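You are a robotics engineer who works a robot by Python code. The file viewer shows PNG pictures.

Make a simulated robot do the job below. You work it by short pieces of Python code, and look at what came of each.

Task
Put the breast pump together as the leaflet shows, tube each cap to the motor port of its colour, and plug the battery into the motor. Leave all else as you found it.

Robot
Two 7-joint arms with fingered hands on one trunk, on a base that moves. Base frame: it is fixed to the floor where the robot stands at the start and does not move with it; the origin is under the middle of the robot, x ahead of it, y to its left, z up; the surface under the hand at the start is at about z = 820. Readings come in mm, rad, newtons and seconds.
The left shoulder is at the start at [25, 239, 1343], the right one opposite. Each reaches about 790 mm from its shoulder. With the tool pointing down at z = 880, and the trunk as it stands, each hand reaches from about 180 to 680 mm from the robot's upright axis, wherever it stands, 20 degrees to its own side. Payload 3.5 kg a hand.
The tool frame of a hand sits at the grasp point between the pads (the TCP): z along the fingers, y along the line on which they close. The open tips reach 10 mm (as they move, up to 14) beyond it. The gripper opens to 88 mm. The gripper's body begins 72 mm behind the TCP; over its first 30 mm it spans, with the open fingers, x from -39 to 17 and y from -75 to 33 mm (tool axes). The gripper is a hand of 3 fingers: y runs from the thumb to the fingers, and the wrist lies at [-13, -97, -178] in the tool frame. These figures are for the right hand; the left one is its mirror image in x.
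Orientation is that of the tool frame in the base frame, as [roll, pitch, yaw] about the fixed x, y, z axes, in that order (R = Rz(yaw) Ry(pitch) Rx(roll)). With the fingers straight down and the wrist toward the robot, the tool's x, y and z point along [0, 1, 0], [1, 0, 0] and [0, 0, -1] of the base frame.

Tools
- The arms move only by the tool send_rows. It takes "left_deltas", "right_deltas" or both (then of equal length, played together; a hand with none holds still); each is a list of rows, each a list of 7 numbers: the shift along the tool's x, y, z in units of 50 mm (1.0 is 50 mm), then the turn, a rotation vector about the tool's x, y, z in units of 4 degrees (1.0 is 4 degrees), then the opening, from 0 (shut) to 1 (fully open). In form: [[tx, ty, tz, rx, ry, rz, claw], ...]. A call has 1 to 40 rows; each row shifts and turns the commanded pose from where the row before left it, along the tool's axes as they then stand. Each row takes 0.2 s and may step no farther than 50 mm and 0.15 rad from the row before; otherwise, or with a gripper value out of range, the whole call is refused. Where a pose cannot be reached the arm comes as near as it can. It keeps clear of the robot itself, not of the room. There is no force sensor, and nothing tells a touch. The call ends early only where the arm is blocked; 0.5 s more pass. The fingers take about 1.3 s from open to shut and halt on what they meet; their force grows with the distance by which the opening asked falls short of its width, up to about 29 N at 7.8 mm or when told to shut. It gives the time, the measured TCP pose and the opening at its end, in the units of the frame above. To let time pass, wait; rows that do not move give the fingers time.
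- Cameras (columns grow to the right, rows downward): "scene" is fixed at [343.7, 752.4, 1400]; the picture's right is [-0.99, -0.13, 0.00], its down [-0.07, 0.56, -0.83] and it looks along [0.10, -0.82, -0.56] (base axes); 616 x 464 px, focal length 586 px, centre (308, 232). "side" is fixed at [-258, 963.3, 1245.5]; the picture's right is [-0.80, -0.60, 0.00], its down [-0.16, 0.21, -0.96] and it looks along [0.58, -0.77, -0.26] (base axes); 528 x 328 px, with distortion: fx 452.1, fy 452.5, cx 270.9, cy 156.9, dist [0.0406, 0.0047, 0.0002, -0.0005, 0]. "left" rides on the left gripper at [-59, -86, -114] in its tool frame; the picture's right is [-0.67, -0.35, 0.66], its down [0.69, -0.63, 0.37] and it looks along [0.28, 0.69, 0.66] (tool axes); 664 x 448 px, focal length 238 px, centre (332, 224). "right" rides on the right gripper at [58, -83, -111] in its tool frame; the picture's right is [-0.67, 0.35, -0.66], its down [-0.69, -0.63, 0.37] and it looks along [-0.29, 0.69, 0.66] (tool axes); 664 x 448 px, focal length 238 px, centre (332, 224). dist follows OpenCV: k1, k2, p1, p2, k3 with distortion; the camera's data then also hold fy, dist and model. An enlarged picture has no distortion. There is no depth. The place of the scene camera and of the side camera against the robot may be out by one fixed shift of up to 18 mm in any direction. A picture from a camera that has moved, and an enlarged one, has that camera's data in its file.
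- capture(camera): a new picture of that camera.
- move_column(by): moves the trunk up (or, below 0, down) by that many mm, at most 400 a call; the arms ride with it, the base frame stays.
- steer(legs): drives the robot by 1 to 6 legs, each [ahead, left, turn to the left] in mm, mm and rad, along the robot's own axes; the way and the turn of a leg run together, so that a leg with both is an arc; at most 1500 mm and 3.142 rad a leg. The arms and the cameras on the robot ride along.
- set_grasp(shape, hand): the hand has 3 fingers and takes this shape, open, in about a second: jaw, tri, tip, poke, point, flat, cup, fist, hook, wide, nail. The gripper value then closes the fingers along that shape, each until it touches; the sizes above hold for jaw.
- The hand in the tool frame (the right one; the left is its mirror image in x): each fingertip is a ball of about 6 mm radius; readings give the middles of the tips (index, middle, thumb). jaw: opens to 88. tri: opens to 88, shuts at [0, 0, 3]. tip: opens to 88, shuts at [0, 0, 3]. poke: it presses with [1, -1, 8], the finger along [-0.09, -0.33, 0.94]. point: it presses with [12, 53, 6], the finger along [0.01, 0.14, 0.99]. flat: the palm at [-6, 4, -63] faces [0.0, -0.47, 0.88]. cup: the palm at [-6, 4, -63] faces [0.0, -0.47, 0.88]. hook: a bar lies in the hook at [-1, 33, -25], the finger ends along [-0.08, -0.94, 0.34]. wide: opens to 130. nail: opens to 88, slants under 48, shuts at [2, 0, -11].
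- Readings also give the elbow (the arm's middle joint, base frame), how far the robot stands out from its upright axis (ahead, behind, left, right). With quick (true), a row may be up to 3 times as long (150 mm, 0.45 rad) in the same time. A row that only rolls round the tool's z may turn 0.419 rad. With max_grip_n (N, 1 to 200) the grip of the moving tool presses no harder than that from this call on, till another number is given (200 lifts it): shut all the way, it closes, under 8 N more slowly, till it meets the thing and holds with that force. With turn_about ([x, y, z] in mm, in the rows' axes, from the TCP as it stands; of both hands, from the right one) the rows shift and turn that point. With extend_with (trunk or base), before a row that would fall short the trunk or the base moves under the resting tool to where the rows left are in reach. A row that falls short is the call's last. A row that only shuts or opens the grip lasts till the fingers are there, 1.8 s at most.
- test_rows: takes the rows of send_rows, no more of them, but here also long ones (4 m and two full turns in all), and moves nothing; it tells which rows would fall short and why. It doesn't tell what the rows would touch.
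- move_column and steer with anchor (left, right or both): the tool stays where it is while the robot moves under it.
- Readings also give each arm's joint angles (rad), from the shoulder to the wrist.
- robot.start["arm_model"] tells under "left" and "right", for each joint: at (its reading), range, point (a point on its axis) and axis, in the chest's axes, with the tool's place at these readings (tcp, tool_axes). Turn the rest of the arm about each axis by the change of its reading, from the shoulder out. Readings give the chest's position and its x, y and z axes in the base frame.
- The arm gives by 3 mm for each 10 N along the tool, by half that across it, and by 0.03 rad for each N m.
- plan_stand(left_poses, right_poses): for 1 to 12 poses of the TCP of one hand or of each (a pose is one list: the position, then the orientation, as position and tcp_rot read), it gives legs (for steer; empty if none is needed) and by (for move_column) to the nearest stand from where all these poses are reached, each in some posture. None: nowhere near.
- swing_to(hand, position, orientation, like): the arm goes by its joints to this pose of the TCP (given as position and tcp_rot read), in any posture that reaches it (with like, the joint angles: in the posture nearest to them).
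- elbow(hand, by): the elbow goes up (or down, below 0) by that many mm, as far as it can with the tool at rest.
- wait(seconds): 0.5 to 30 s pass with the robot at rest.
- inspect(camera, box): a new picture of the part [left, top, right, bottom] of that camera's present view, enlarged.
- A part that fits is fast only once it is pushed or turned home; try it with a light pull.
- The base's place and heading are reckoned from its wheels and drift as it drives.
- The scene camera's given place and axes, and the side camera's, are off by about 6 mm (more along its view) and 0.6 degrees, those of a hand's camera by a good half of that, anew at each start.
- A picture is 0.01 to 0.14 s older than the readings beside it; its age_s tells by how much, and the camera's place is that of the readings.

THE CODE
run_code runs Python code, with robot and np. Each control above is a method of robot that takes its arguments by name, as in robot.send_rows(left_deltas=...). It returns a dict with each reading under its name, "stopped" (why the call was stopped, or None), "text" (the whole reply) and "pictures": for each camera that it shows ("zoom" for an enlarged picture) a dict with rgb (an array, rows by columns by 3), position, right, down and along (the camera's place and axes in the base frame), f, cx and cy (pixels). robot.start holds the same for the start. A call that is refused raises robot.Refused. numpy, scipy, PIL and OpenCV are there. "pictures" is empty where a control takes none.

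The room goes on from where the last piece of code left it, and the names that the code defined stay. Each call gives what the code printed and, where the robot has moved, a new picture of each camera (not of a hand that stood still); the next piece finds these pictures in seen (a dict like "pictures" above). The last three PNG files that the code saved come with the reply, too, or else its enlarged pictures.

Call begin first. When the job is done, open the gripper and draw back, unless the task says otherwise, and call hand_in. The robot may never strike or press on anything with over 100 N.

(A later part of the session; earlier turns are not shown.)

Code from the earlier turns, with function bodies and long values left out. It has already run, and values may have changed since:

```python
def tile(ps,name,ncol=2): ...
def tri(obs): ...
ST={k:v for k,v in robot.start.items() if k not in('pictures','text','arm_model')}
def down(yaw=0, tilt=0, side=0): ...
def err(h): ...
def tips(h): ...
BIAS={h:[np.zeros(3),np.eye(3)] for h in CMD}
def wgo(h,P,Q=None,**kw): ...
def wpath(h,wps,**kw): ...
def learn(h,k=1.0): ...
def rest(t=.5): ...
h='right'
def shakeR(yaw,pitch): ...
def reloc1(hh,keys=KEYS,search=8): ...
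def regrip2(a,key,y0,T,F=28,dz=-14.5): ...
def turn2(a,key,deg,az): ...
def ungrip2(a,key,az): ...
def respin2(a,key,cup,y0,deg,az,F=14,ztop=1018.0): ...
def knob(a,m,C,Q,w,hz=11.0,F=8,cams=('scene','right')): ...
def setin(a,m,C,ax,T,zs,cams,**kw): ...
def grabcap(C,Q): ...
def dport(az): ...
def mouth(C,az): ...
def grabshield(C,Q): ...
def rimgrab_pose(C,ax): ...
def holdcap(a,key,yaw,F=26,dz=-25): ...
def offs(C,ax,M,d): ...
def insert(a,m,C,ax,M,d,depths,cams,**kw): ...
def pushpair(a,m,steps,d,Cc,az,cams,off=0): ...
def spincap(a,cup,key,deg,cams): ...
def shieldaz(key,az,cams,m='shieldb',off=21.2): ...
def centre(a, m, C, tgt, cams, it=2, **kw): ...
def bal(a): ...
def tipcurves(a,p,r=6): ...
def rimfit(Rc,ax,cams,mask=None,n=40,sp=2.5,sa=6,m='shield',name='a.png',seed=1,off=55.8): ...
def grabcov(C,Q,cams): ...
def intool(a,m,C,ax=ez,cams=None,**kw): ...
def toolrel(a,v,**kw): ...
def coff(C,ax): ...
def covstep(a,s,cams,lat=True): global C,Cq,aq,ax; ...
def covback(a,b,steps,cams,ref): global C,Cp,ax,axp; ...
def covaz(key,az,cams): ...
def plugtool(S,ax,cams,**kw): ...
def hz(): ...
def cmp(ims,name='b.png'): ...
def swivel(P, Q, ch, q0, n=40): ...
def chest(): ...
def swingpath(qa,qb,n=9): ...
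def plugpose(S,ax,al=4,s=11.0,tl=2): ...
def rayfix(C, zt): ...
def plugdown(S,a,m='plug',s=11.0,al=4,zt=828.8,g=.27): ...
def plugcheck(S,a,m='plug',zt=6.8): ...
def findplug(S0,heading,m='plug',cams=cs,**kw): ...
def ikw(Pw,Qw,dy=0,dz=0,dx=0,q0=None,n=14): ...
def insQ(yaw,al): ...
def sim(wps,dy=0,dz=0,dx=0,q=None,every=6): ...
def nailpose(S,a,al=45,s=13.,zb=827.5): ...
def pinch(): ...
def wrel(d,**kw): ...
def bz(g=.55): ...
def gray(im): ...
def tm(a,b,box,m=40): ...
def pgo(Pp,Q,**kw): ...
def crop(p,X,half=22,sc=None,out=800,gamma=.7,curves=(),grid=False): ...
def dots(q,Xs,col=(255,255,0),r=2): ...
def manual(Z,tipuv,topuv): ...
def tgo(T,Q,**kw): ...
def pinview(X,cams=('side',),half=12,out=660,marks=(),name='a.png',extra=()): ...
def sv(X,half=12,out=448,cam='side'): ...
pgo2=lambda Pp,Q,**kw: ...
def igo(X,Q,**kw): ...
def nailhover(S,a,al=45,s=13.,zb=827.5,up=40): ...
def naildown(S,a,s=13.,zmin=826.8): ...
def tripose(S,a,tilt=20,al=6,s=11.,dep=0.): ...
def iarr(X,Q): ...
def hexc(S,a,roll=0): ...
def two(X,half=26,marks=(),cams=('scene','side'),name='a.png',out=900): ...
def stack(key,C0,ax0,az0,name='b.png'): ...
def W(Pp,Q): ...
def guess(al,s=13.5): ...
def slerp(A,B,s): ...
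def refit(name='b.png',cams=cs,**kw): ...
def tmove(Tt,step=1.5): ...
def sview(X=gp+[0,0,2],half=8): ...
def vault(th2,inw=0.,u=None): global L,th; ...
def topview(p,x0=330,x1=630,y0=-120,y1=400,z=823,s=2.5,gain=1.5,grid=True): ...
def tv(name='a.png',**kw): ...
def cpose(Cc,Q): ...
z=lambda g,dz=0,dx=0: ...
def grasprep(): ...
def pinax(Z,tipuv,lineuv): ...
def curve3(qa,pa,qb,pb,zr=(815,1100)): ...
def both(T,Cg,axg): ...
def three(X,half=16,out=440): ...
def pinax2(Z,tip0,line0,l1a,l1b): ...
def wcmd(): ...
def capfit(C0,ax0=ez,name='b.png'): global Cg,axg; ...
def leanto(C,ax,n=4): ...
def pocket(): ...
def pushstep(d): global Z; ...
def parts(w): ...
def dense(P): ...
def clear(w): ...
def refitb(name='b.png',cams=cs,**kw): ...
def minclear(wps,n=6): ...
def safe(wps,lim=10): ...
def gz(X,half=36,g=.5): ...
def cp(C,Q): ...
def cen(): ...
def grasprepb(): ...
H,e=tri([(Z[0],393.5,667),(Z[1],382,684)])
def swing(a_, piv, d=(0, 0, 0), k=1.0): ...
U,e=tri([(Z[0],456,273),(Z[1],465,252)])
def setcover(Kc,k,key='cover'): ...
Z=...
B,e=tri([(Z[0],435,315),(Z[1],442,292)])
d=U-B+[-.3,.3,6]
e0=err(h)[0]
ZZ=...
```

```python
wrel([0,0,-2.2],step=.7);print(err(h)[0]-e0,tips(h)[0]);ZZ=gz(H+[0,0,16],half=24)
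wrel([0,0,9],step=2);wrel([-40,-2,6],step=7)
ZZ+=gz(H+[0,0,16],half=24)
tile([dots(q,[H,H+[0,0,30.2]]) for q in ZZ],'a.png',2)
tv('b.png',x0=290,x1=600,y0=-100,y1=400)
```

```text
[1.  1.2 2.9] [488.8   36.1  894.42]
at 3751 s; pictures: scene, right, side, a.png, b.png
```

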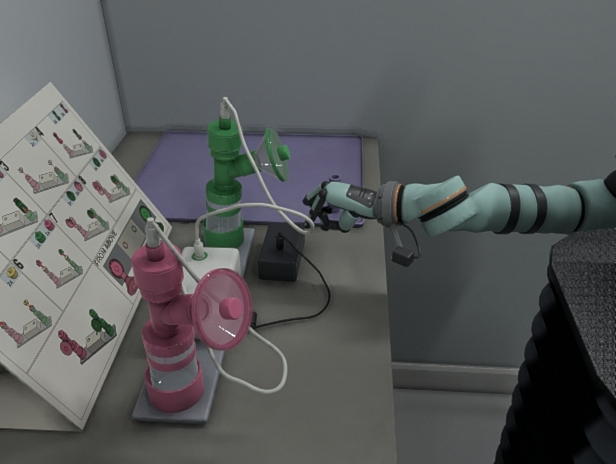

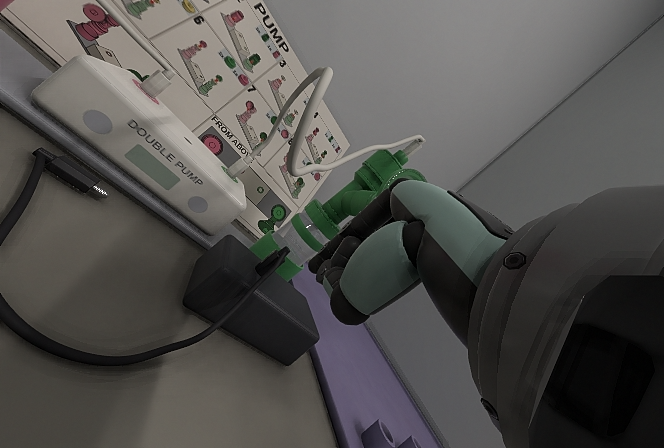

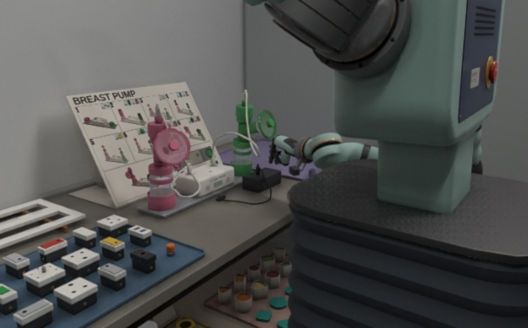

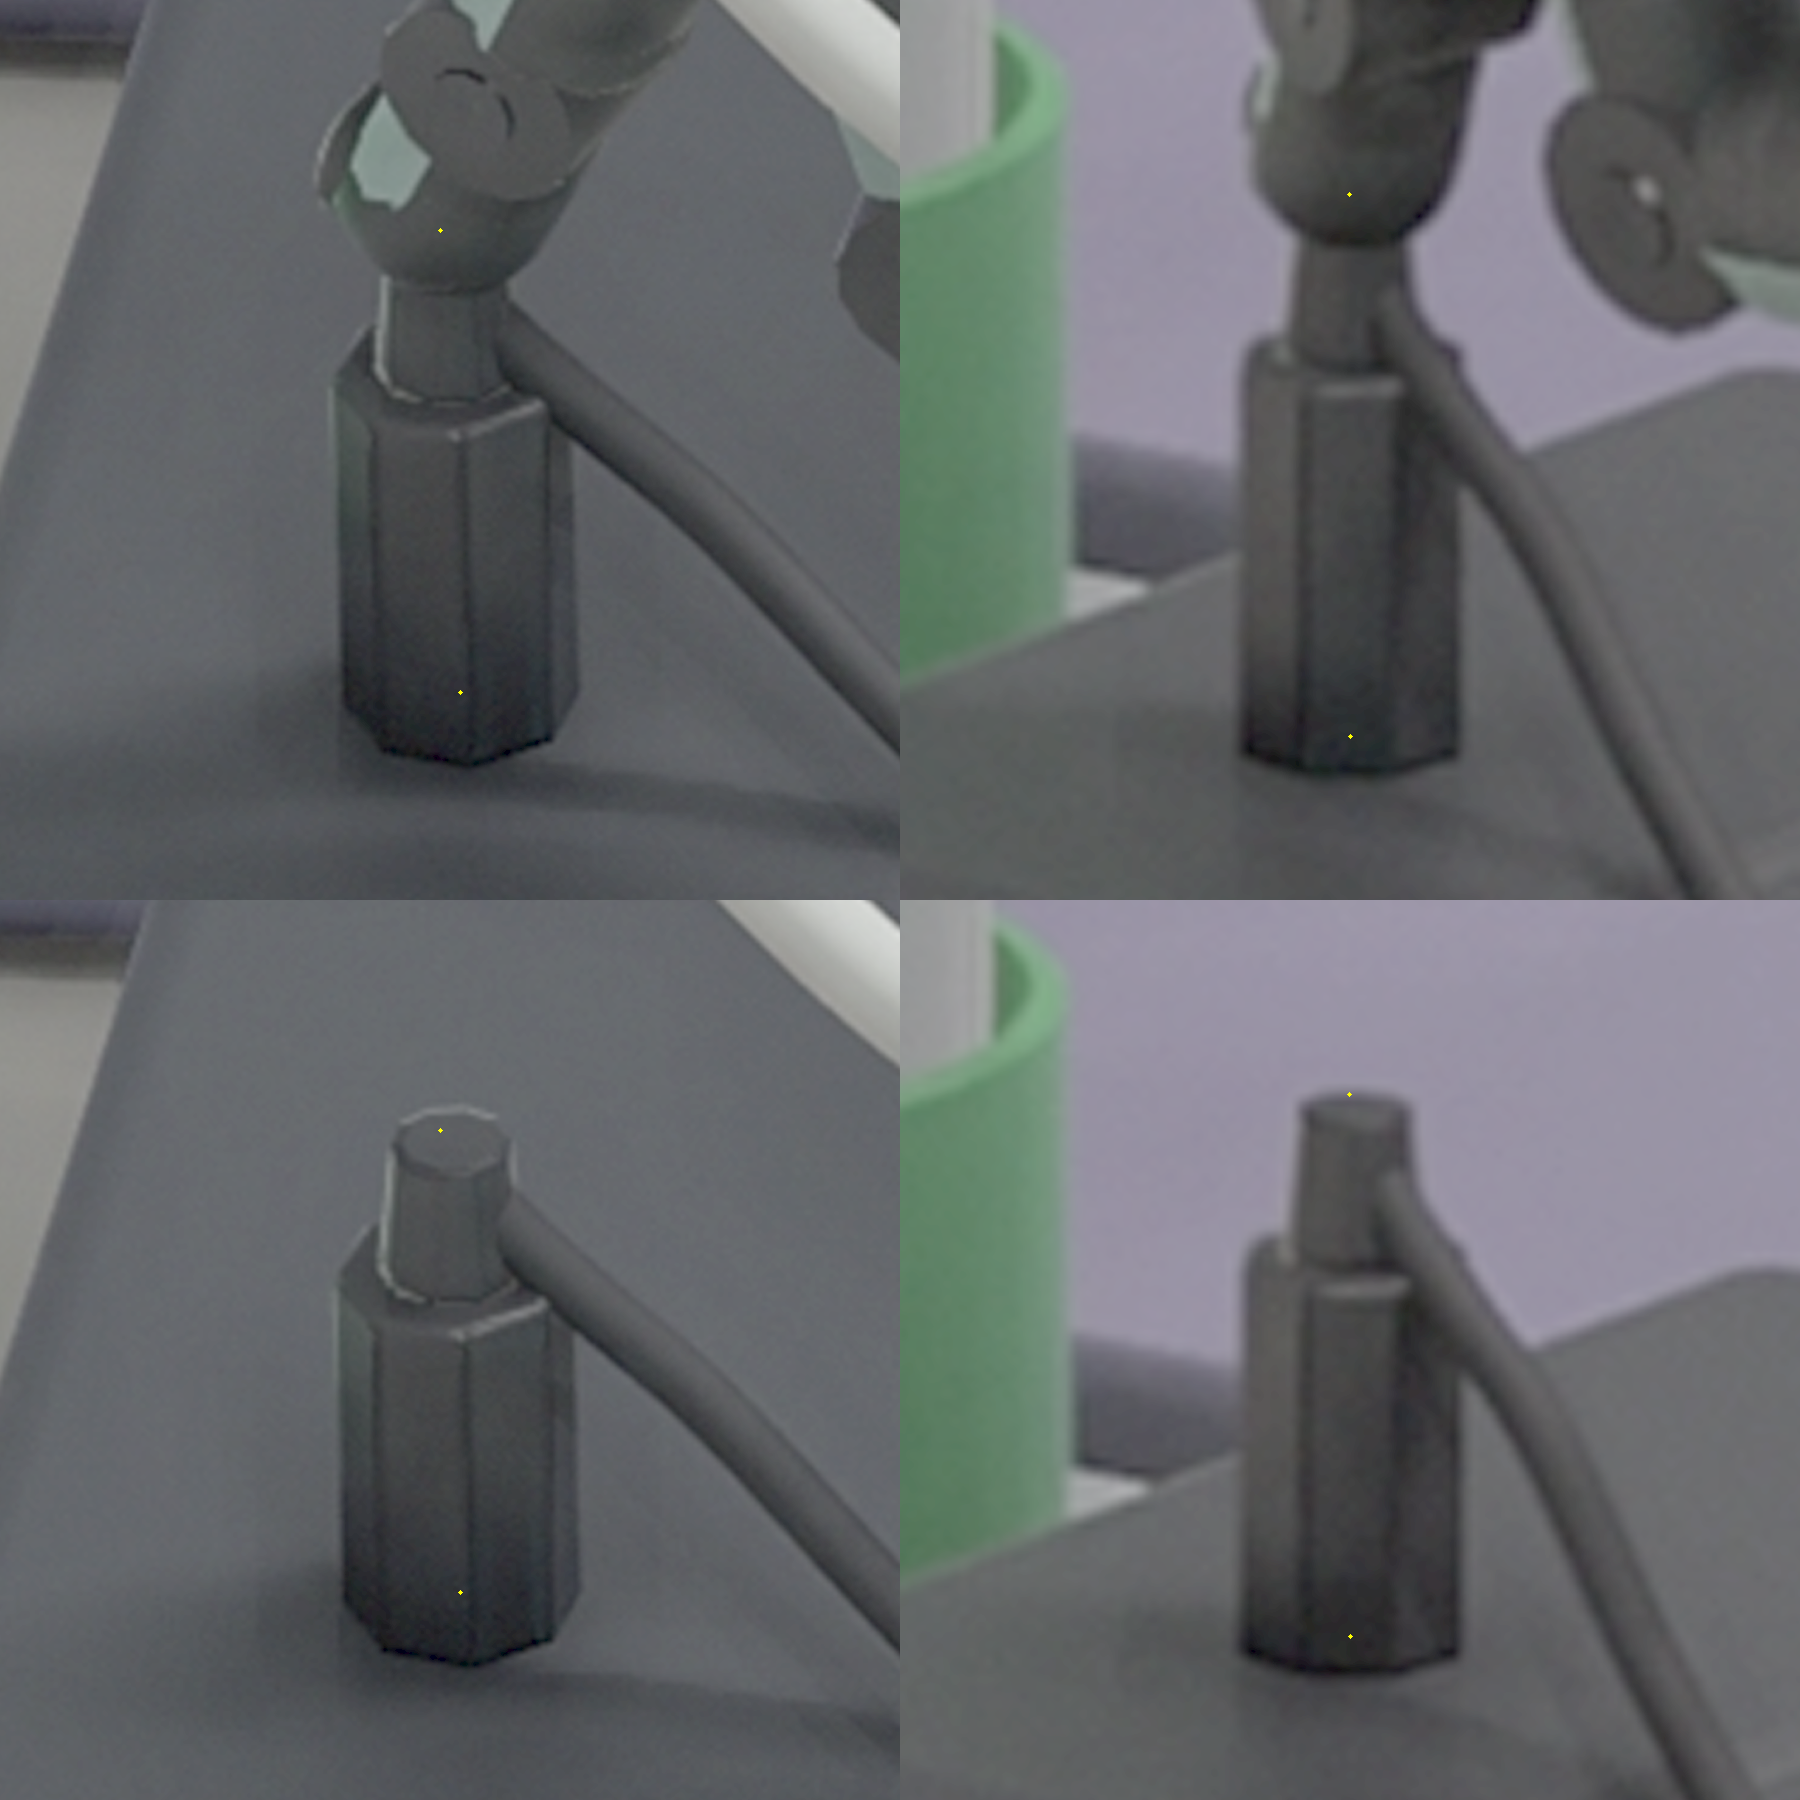

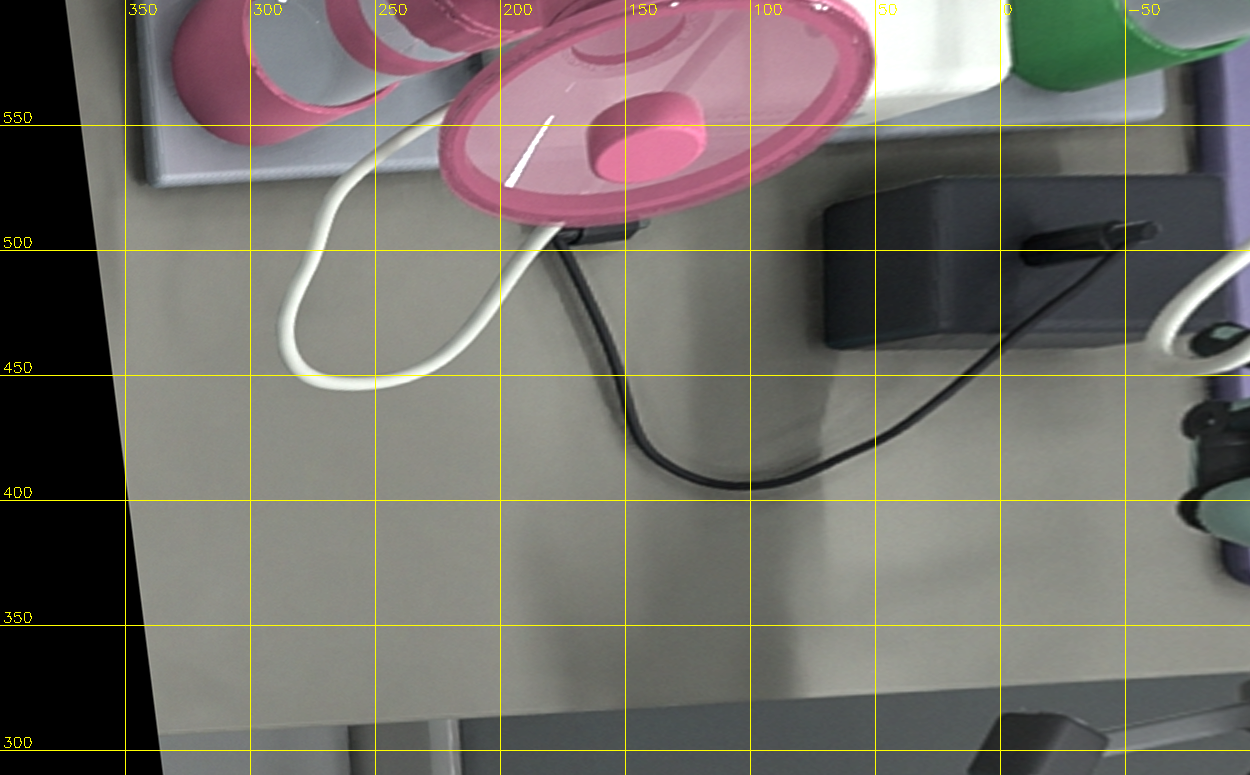

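```python
FT=np.array([1.8,.6,3.0])
def fp(X,Q): return (np.array(X,float)-Q@FT,Q)
Qd=down(0,32,0)
wps=[fp([405,35,895],down(-4,42,-3)),fp([395,100,872],down(0,40,0)),fp([420,138,856],Qd),fp([466,143,840],Qd)]
for w in wps+[fp([468,143,826.5],Qd),fp([455,200,826.5],Qd),fp([435,252,826.5],Qd)]: print(w[0],clear(w))
if safe(wps):
    wpath(h,wps,step=10,astep=3,quiet=True);rest();learn(h);print(tips(h)[0],ST['right_elbow'])
    Z=gz([480,155,835],half=50);tile([dots(q,[tips(h)[0],np.r_[tips(h)[0][:2],820]]) for q in Z],'a.png',2)
```

```text
[402.38  33.54 896.89] green 60 ip | pink 239 ip | cover 66 mp
[392.61  98.2  873.91] green 36 mp | pink 202 ip | cover 116 mp
[417.9  136.2  858.23] green 25 mk | pink 157 ik | cover 129 mk
[463.9  141.2  842.23] green 19 back | pink 123 mp | cover 124 back
[465.9  141.2  828.73] green 26 back | pink 125 mp | cover 129 back
[452.9  198.2  828.73] green 74 back | pink 94 ik | cover 182 back
[432.9  250.2  828.73] green 125 back | pink 48 ik | cover 234 back
(18, 'green', 'back', array([456., 140., 845.])) every row is in reach
[465.44 143.8  840.7 ] [32.3, -1.0, 957.0]
at 3757 s; pictures: scene, right, side, a.png
```

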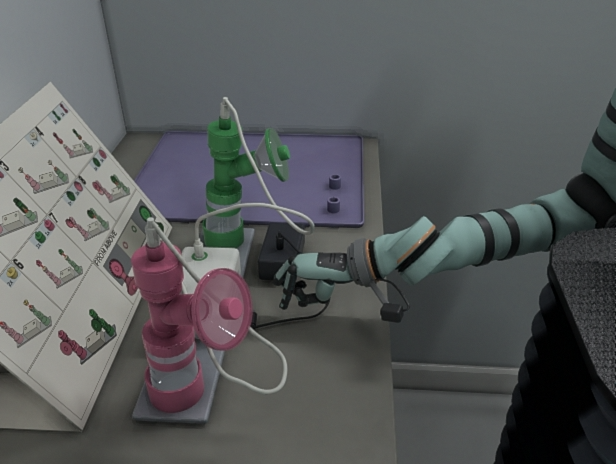

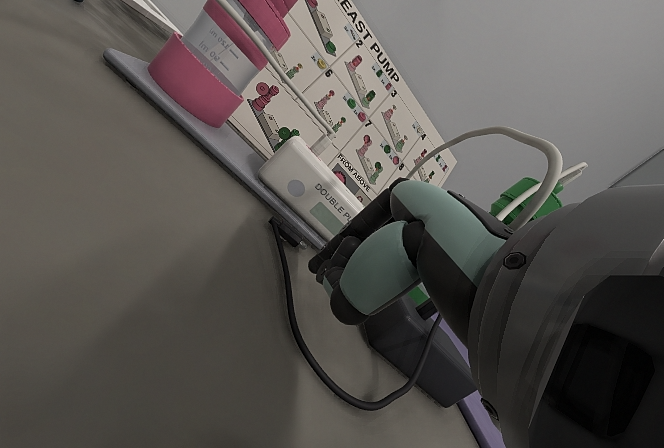

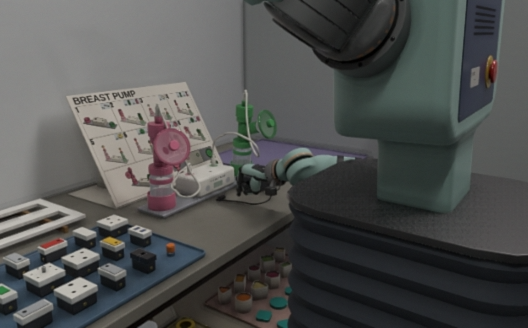

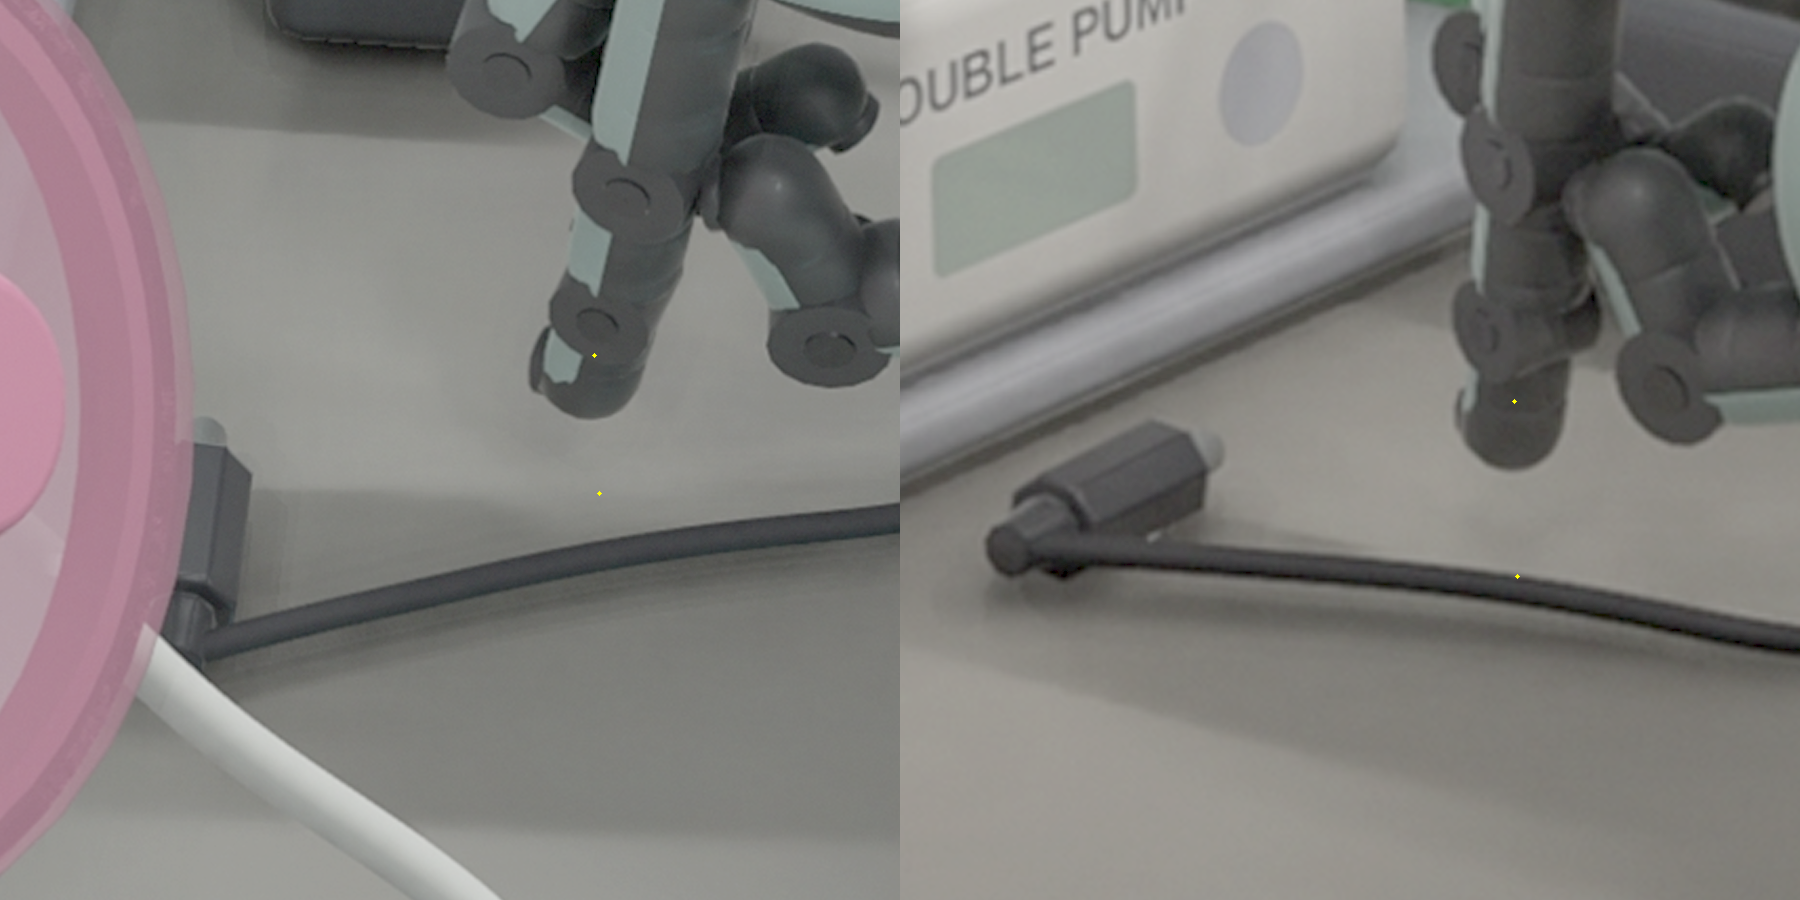

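```python
wgo(h,*fp([466,143,828.6],Qd),step=4,quiet=True);rest();print(tips(h)[0],err(h)[0]-BIAS[h][0])
wgo(h,*fp([450,205,828.6],Qd),step=6,quiet=True);rest();print(tips(h)[0],err(h)[0]-BIAS[h][0])
tv('a.png',x0=290,x1=600,y0=-100,y1=400)
```

```text
[465.32 143.27 829.27] [ 0.88 -0.41  0.47]
[448.95 205.88 828.27] [ 0.51  0.19 -0.53]
at 3762 s; pictures: scene, right, side, a.png
```

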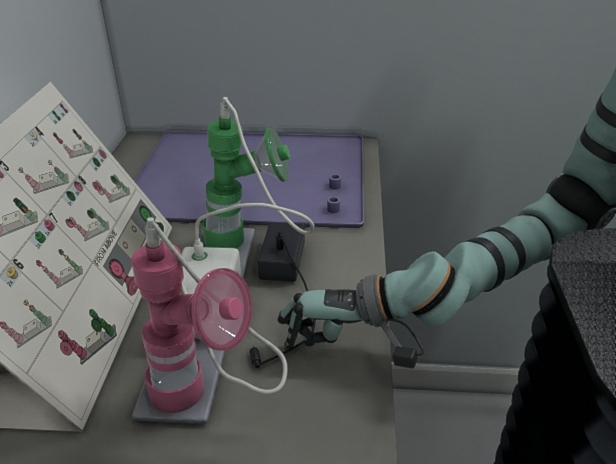

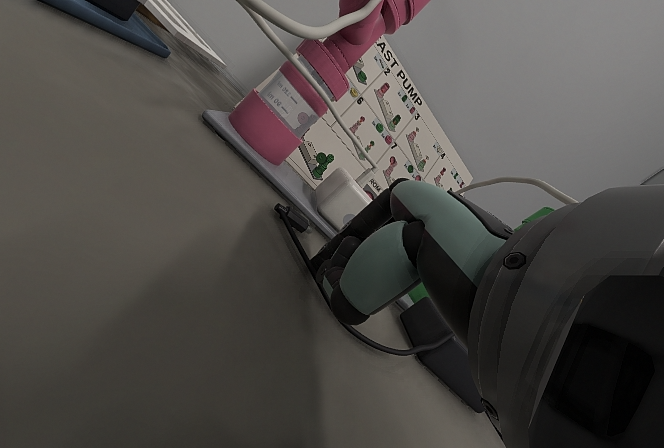

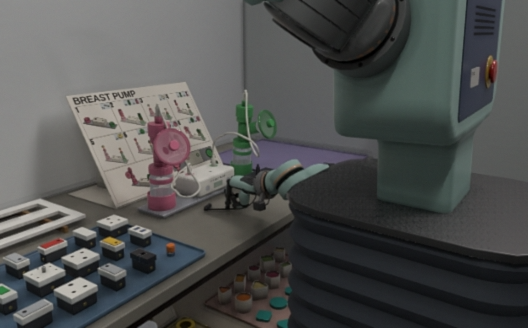

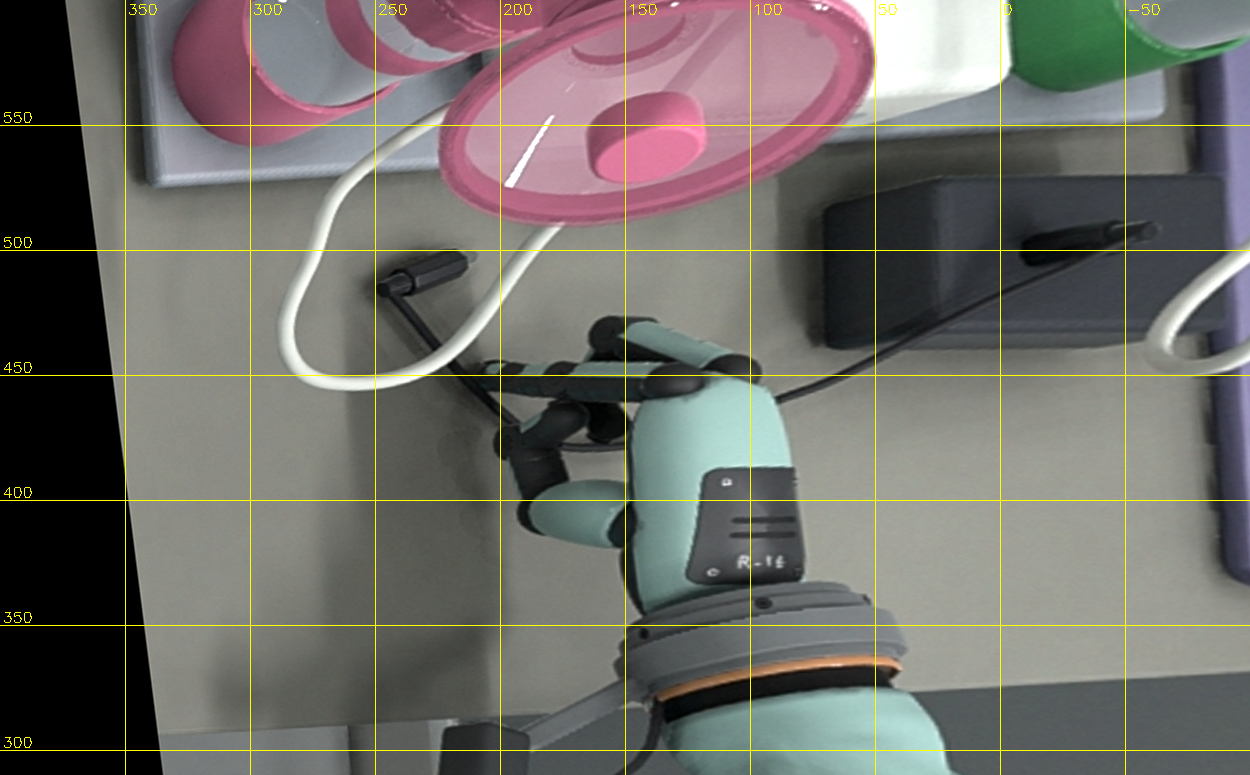

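```python
wgo(h,*fp([412,207,828.6],Qd),step=6,quiet=True);rest();print(tips(h)[0],err(h)[0]-BIAS[h][0])
tv('a.png',x0=290,x1=600,y0=-100,y1=400)
```

```text
[409.35 206.7  828.17] [-1.09 -0.99 -0.63]
at 3764 s; pictures: scene, right, side, a.png
```

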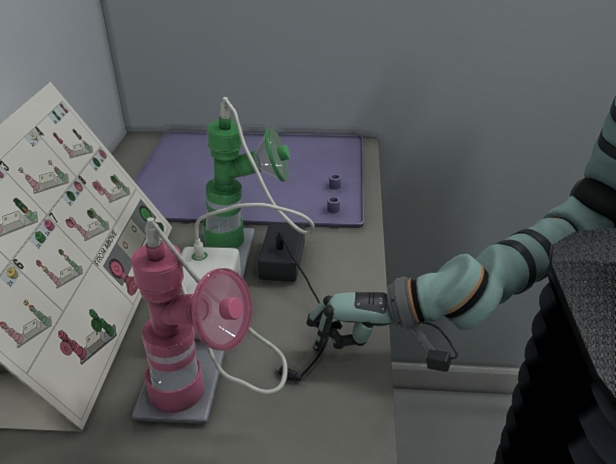

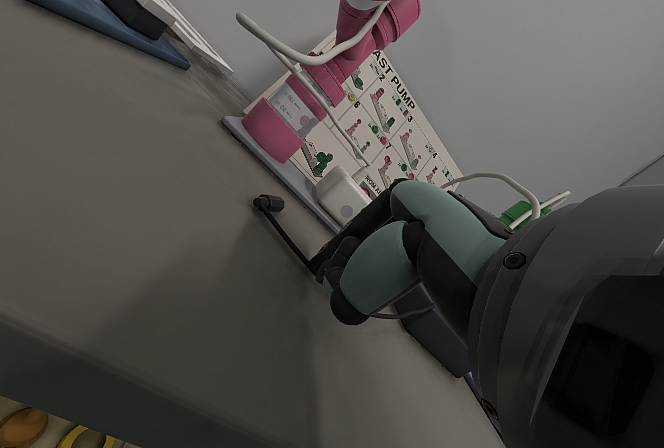

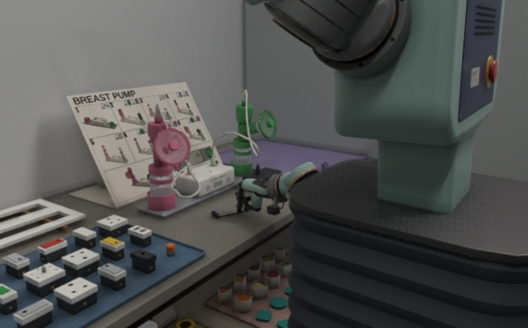

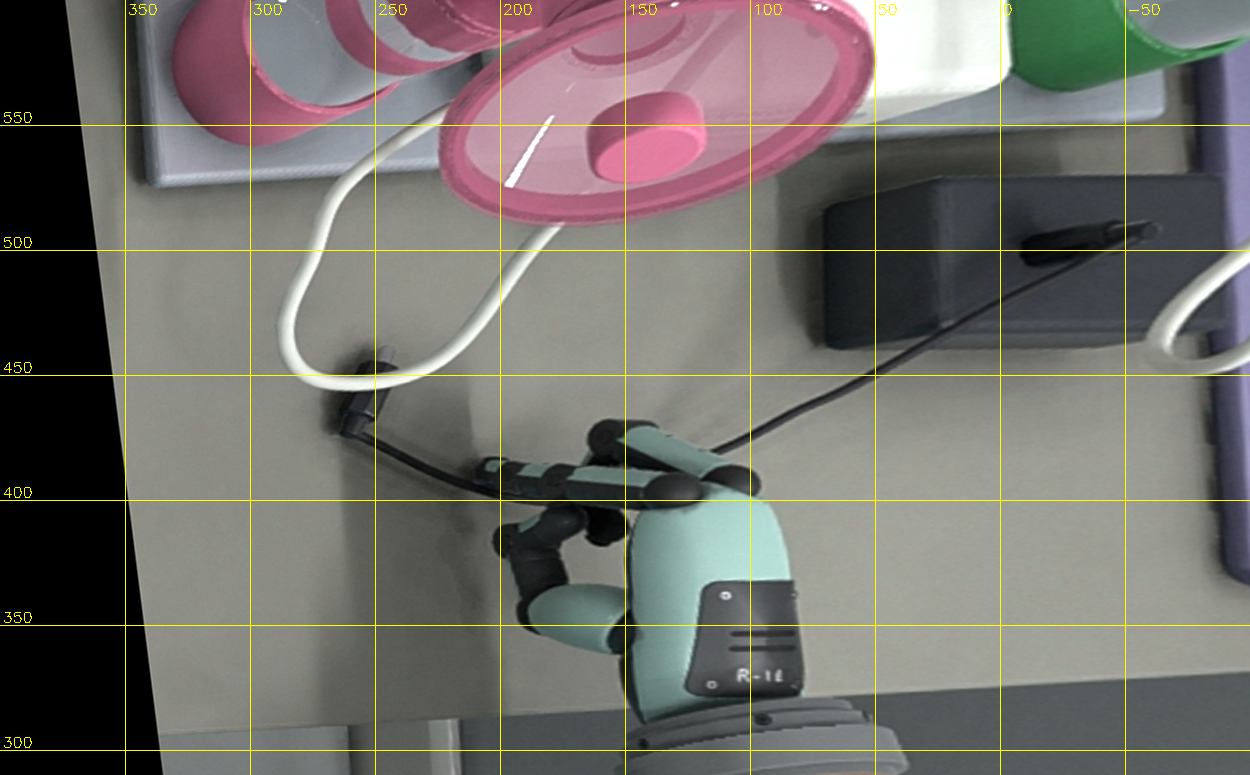

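```python
wgo(h,*fp([420,203,829],Qd),step=4,quiet=True)
wgo(h,*fp([415,190,865],Qd),step=8,quiet=True);rest()
tv('a.png',x0=290,x1=600,y0=-100,y1=400)
S2,a2=findplug([453,251,826.4],60,m='bplug',fixz=True,name='b.png',sp=4,sa=10)
```

```text
bplug score 16/225 C [447.47 246.11 826.4 ] ax [ 51.8  -35.89 -11.36]
at 3769 s; pictures: scene, right, side, a.png, b.png
```

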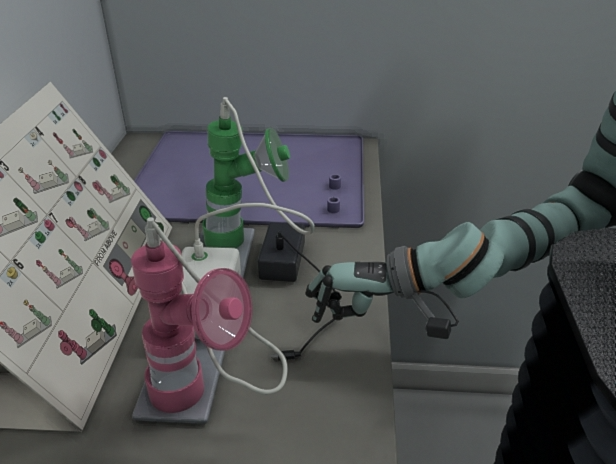

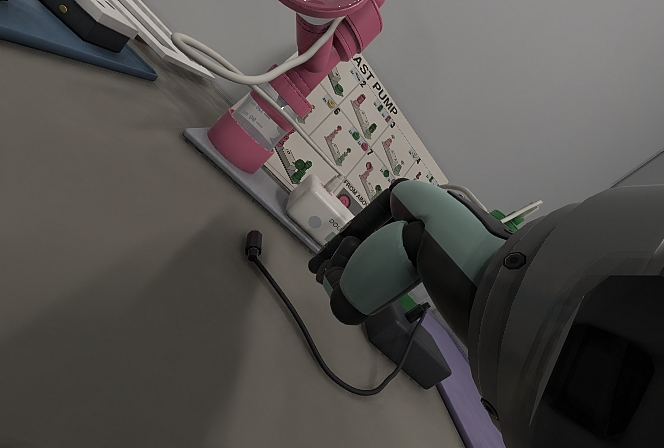

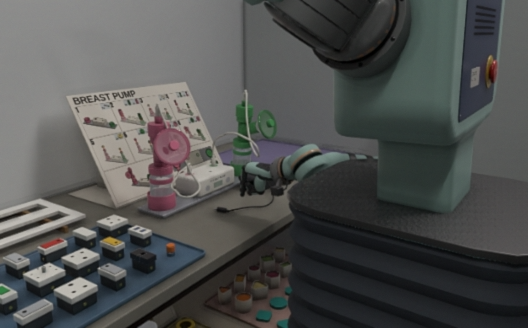

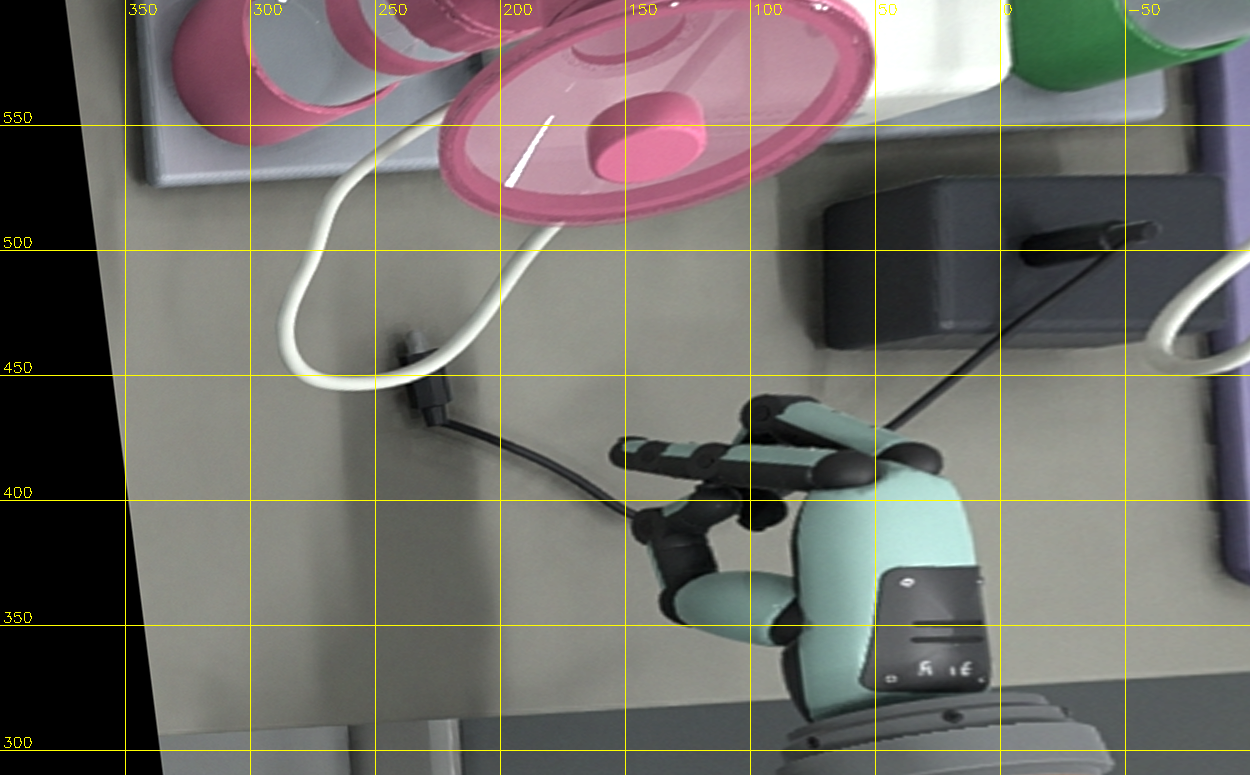

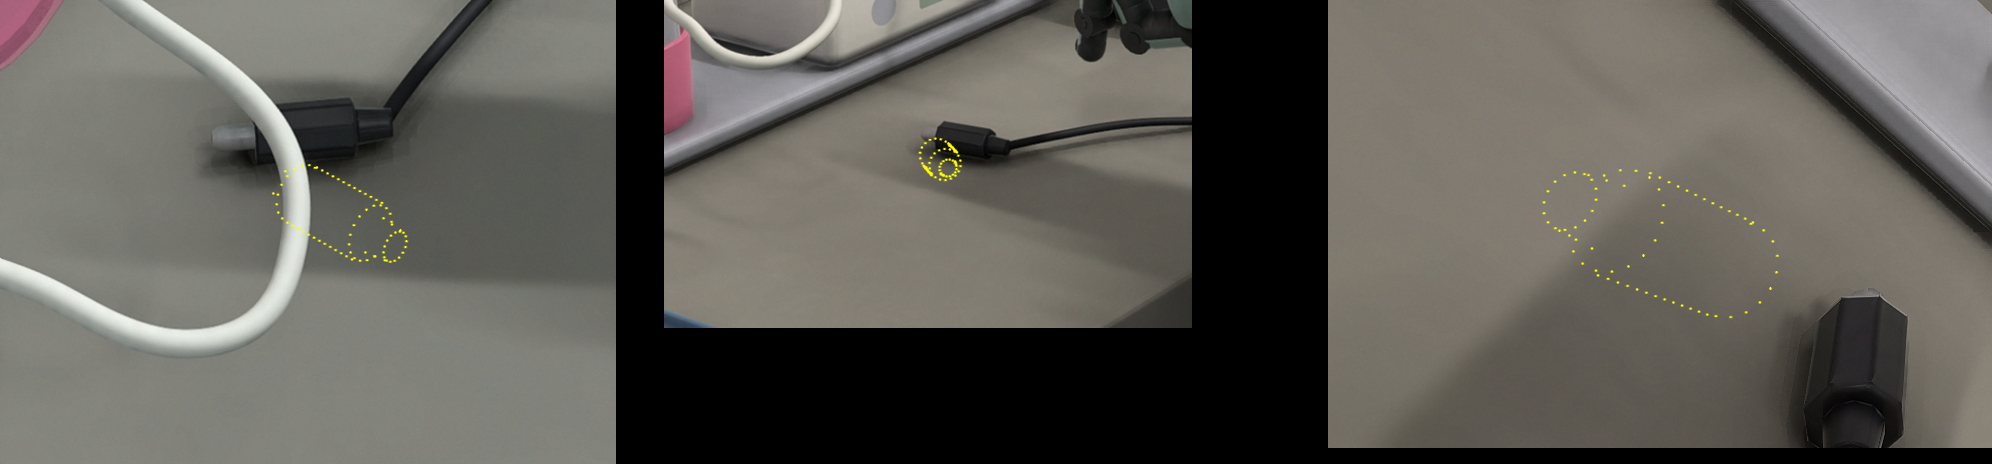

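```python
wps=[fp([440,240,858],Qd),fp([449.5,252,845],Qd),fp([449.5,252,829.5],Qd)]
if safe(wps):
    wpath(h,wps,step=7,quiet=True);rest();print(tips(h)[0])
    wpath(h,[fp(X,Qd) for X in ([452,243,829.5],[457,231,829.5],[457,218,829.5])],step=4,quiet=True);rest()
    tv('a.png',x0=290,x1=600,y0=-100,y1=400)
```

```text
(41, 'pink', 'ik', array([447., 250., 847.])) every row is in reach
[447.76 252.18 828.27]
at 3781 s; pictures: scene, right, side, a.png
```

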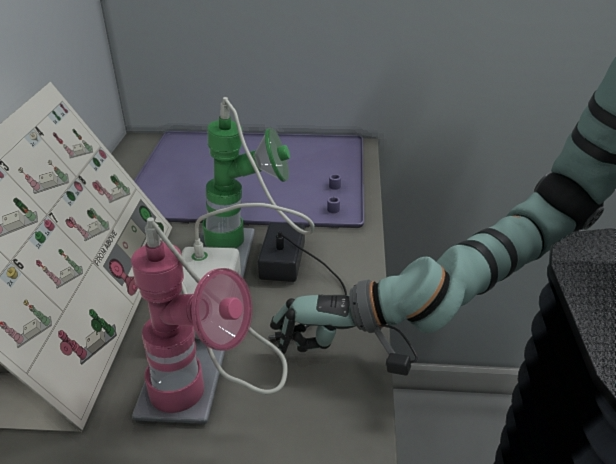

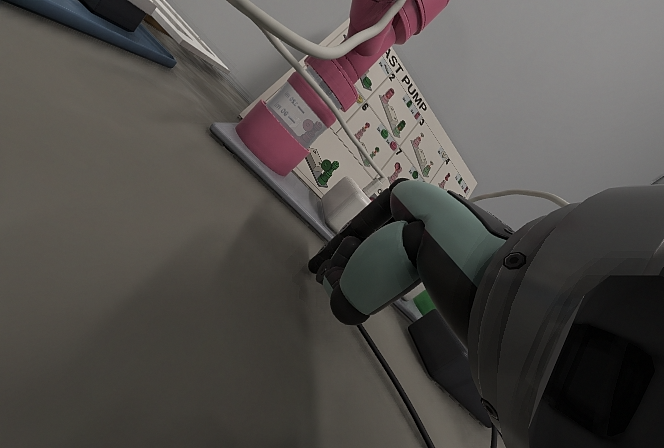

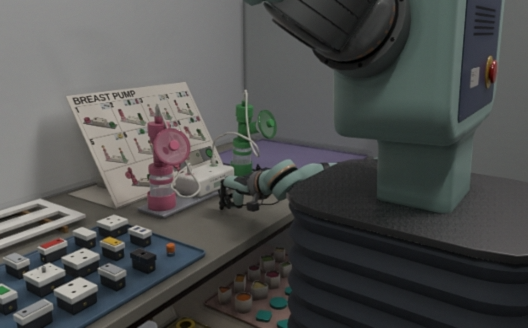

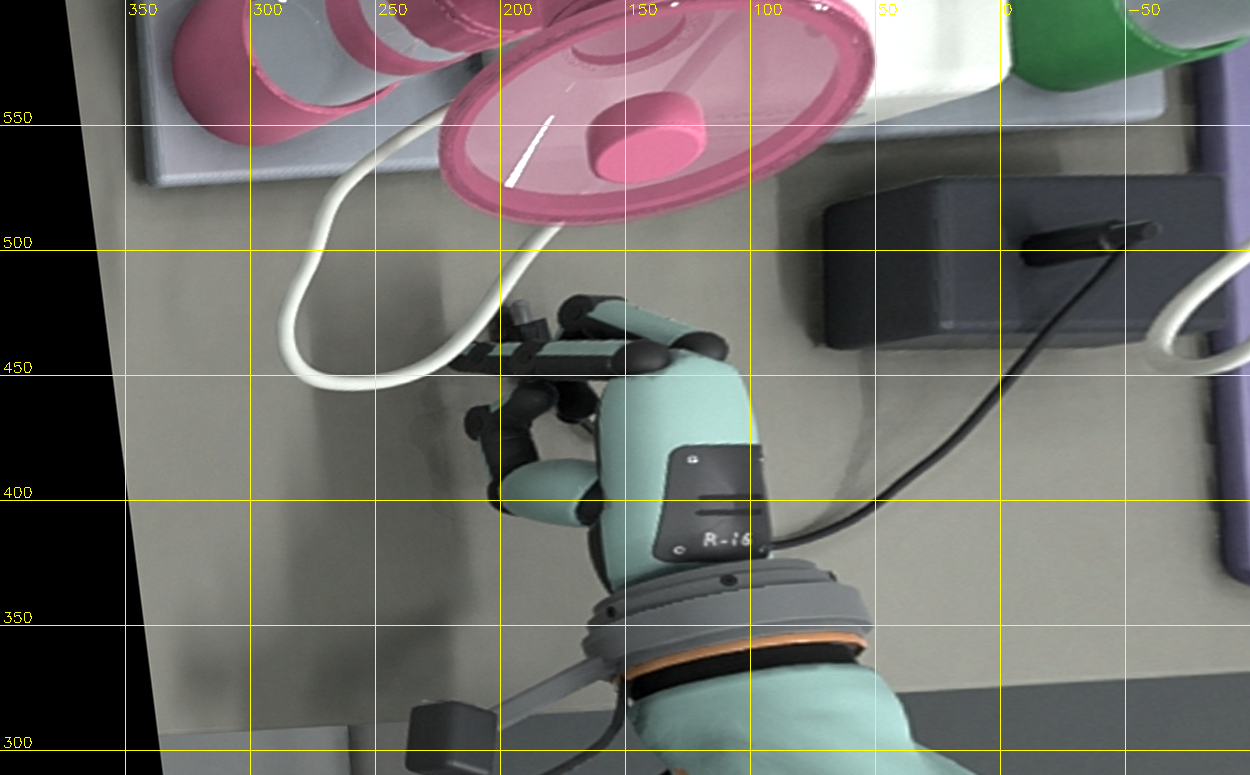

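```python
wps=[fp([455,224,840],Qd),fp([420,235,868],Qd)]
if safe(wps): wpath(h,wps,step=8,quiet=True);rest(1.5)
tv('a.png',x0=290,x1=600,y0=-100,y1=400)
```

```text
(65, 'pink', 'ik', array([441., 226., 852.])) every row is in reach
at 3789 s; pictures: scene, right, side, a.png
```

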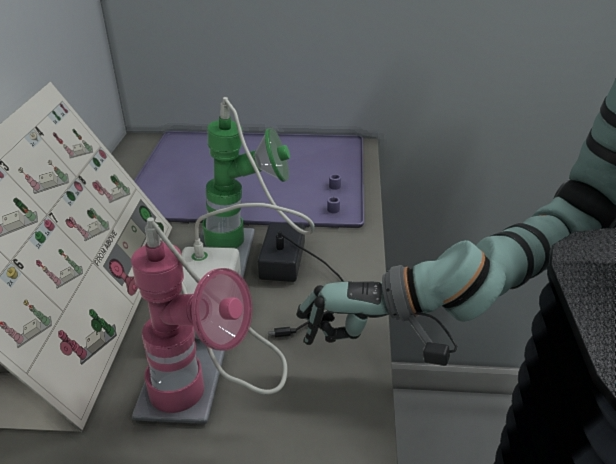

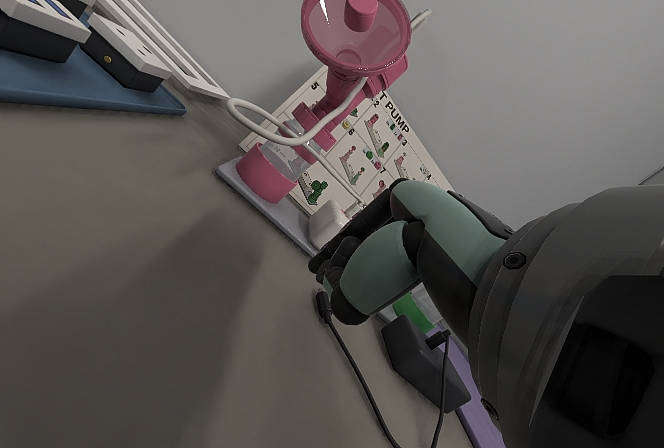

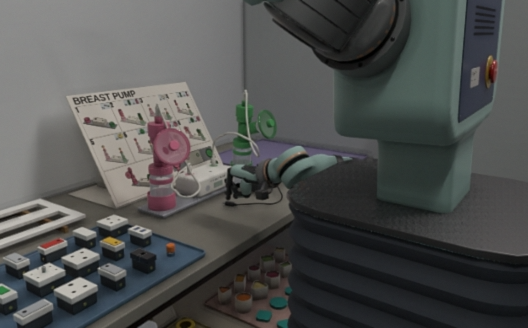

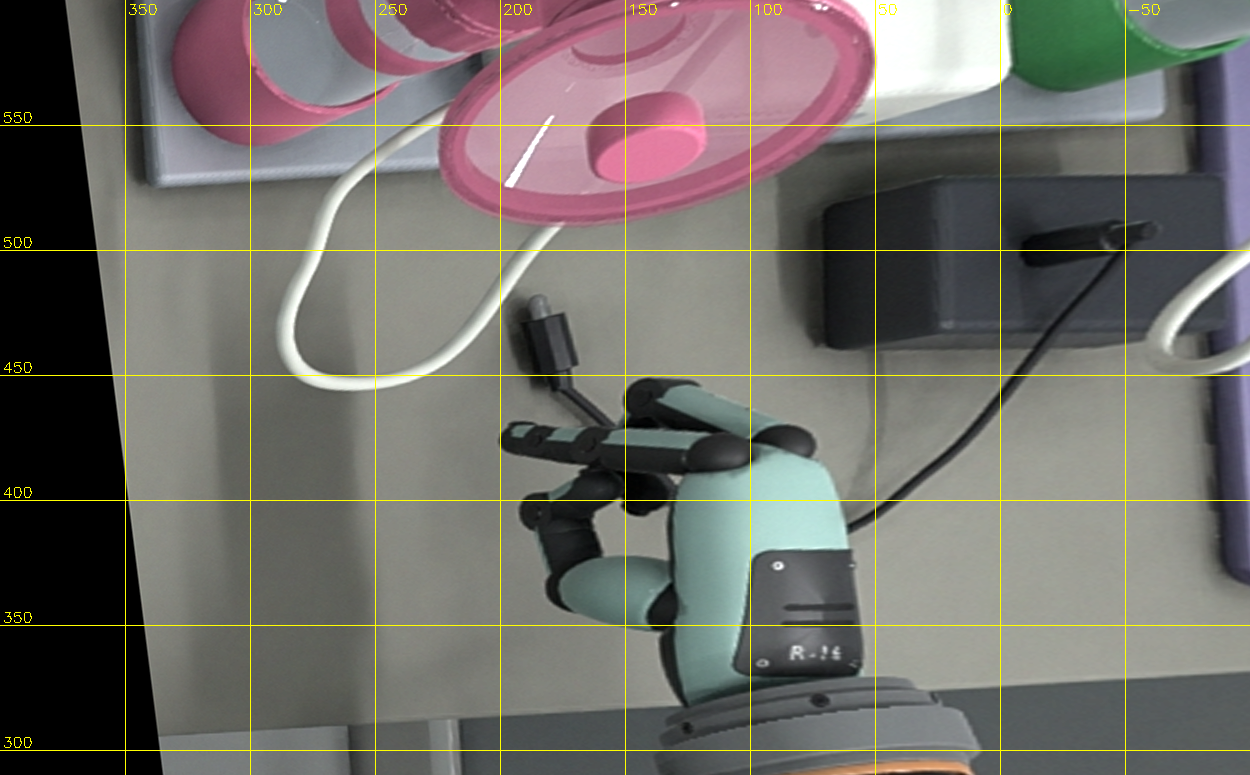

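```python
wps=[fp([465,215,852],Qd),fp([479,206,840],Qd),fp([479,205,829],Qd)]
if safe(wps+[fp([478,165,829],Qd)]):
    wpath(h,wps,step=7,quiet=True);rest();print(tips(h)[0])
    wpath(h,[fp(X,Qd) for X in ([480,194,829],[480,178,829])],step=4,quiet=True);rest()
    Z=gz([462,180,828],half=40);tile(Z,'b.png',2)
    tv('a.png',x0=290,x1=600,y0=-100,y1=400)
```

```text
(40, 'green', 'back2', array([476., 163., 831.])) every row is in reach
[477.25 204.57 828.77]
at 3796 s; pictures: scene, right, side, b.png, a.png
```

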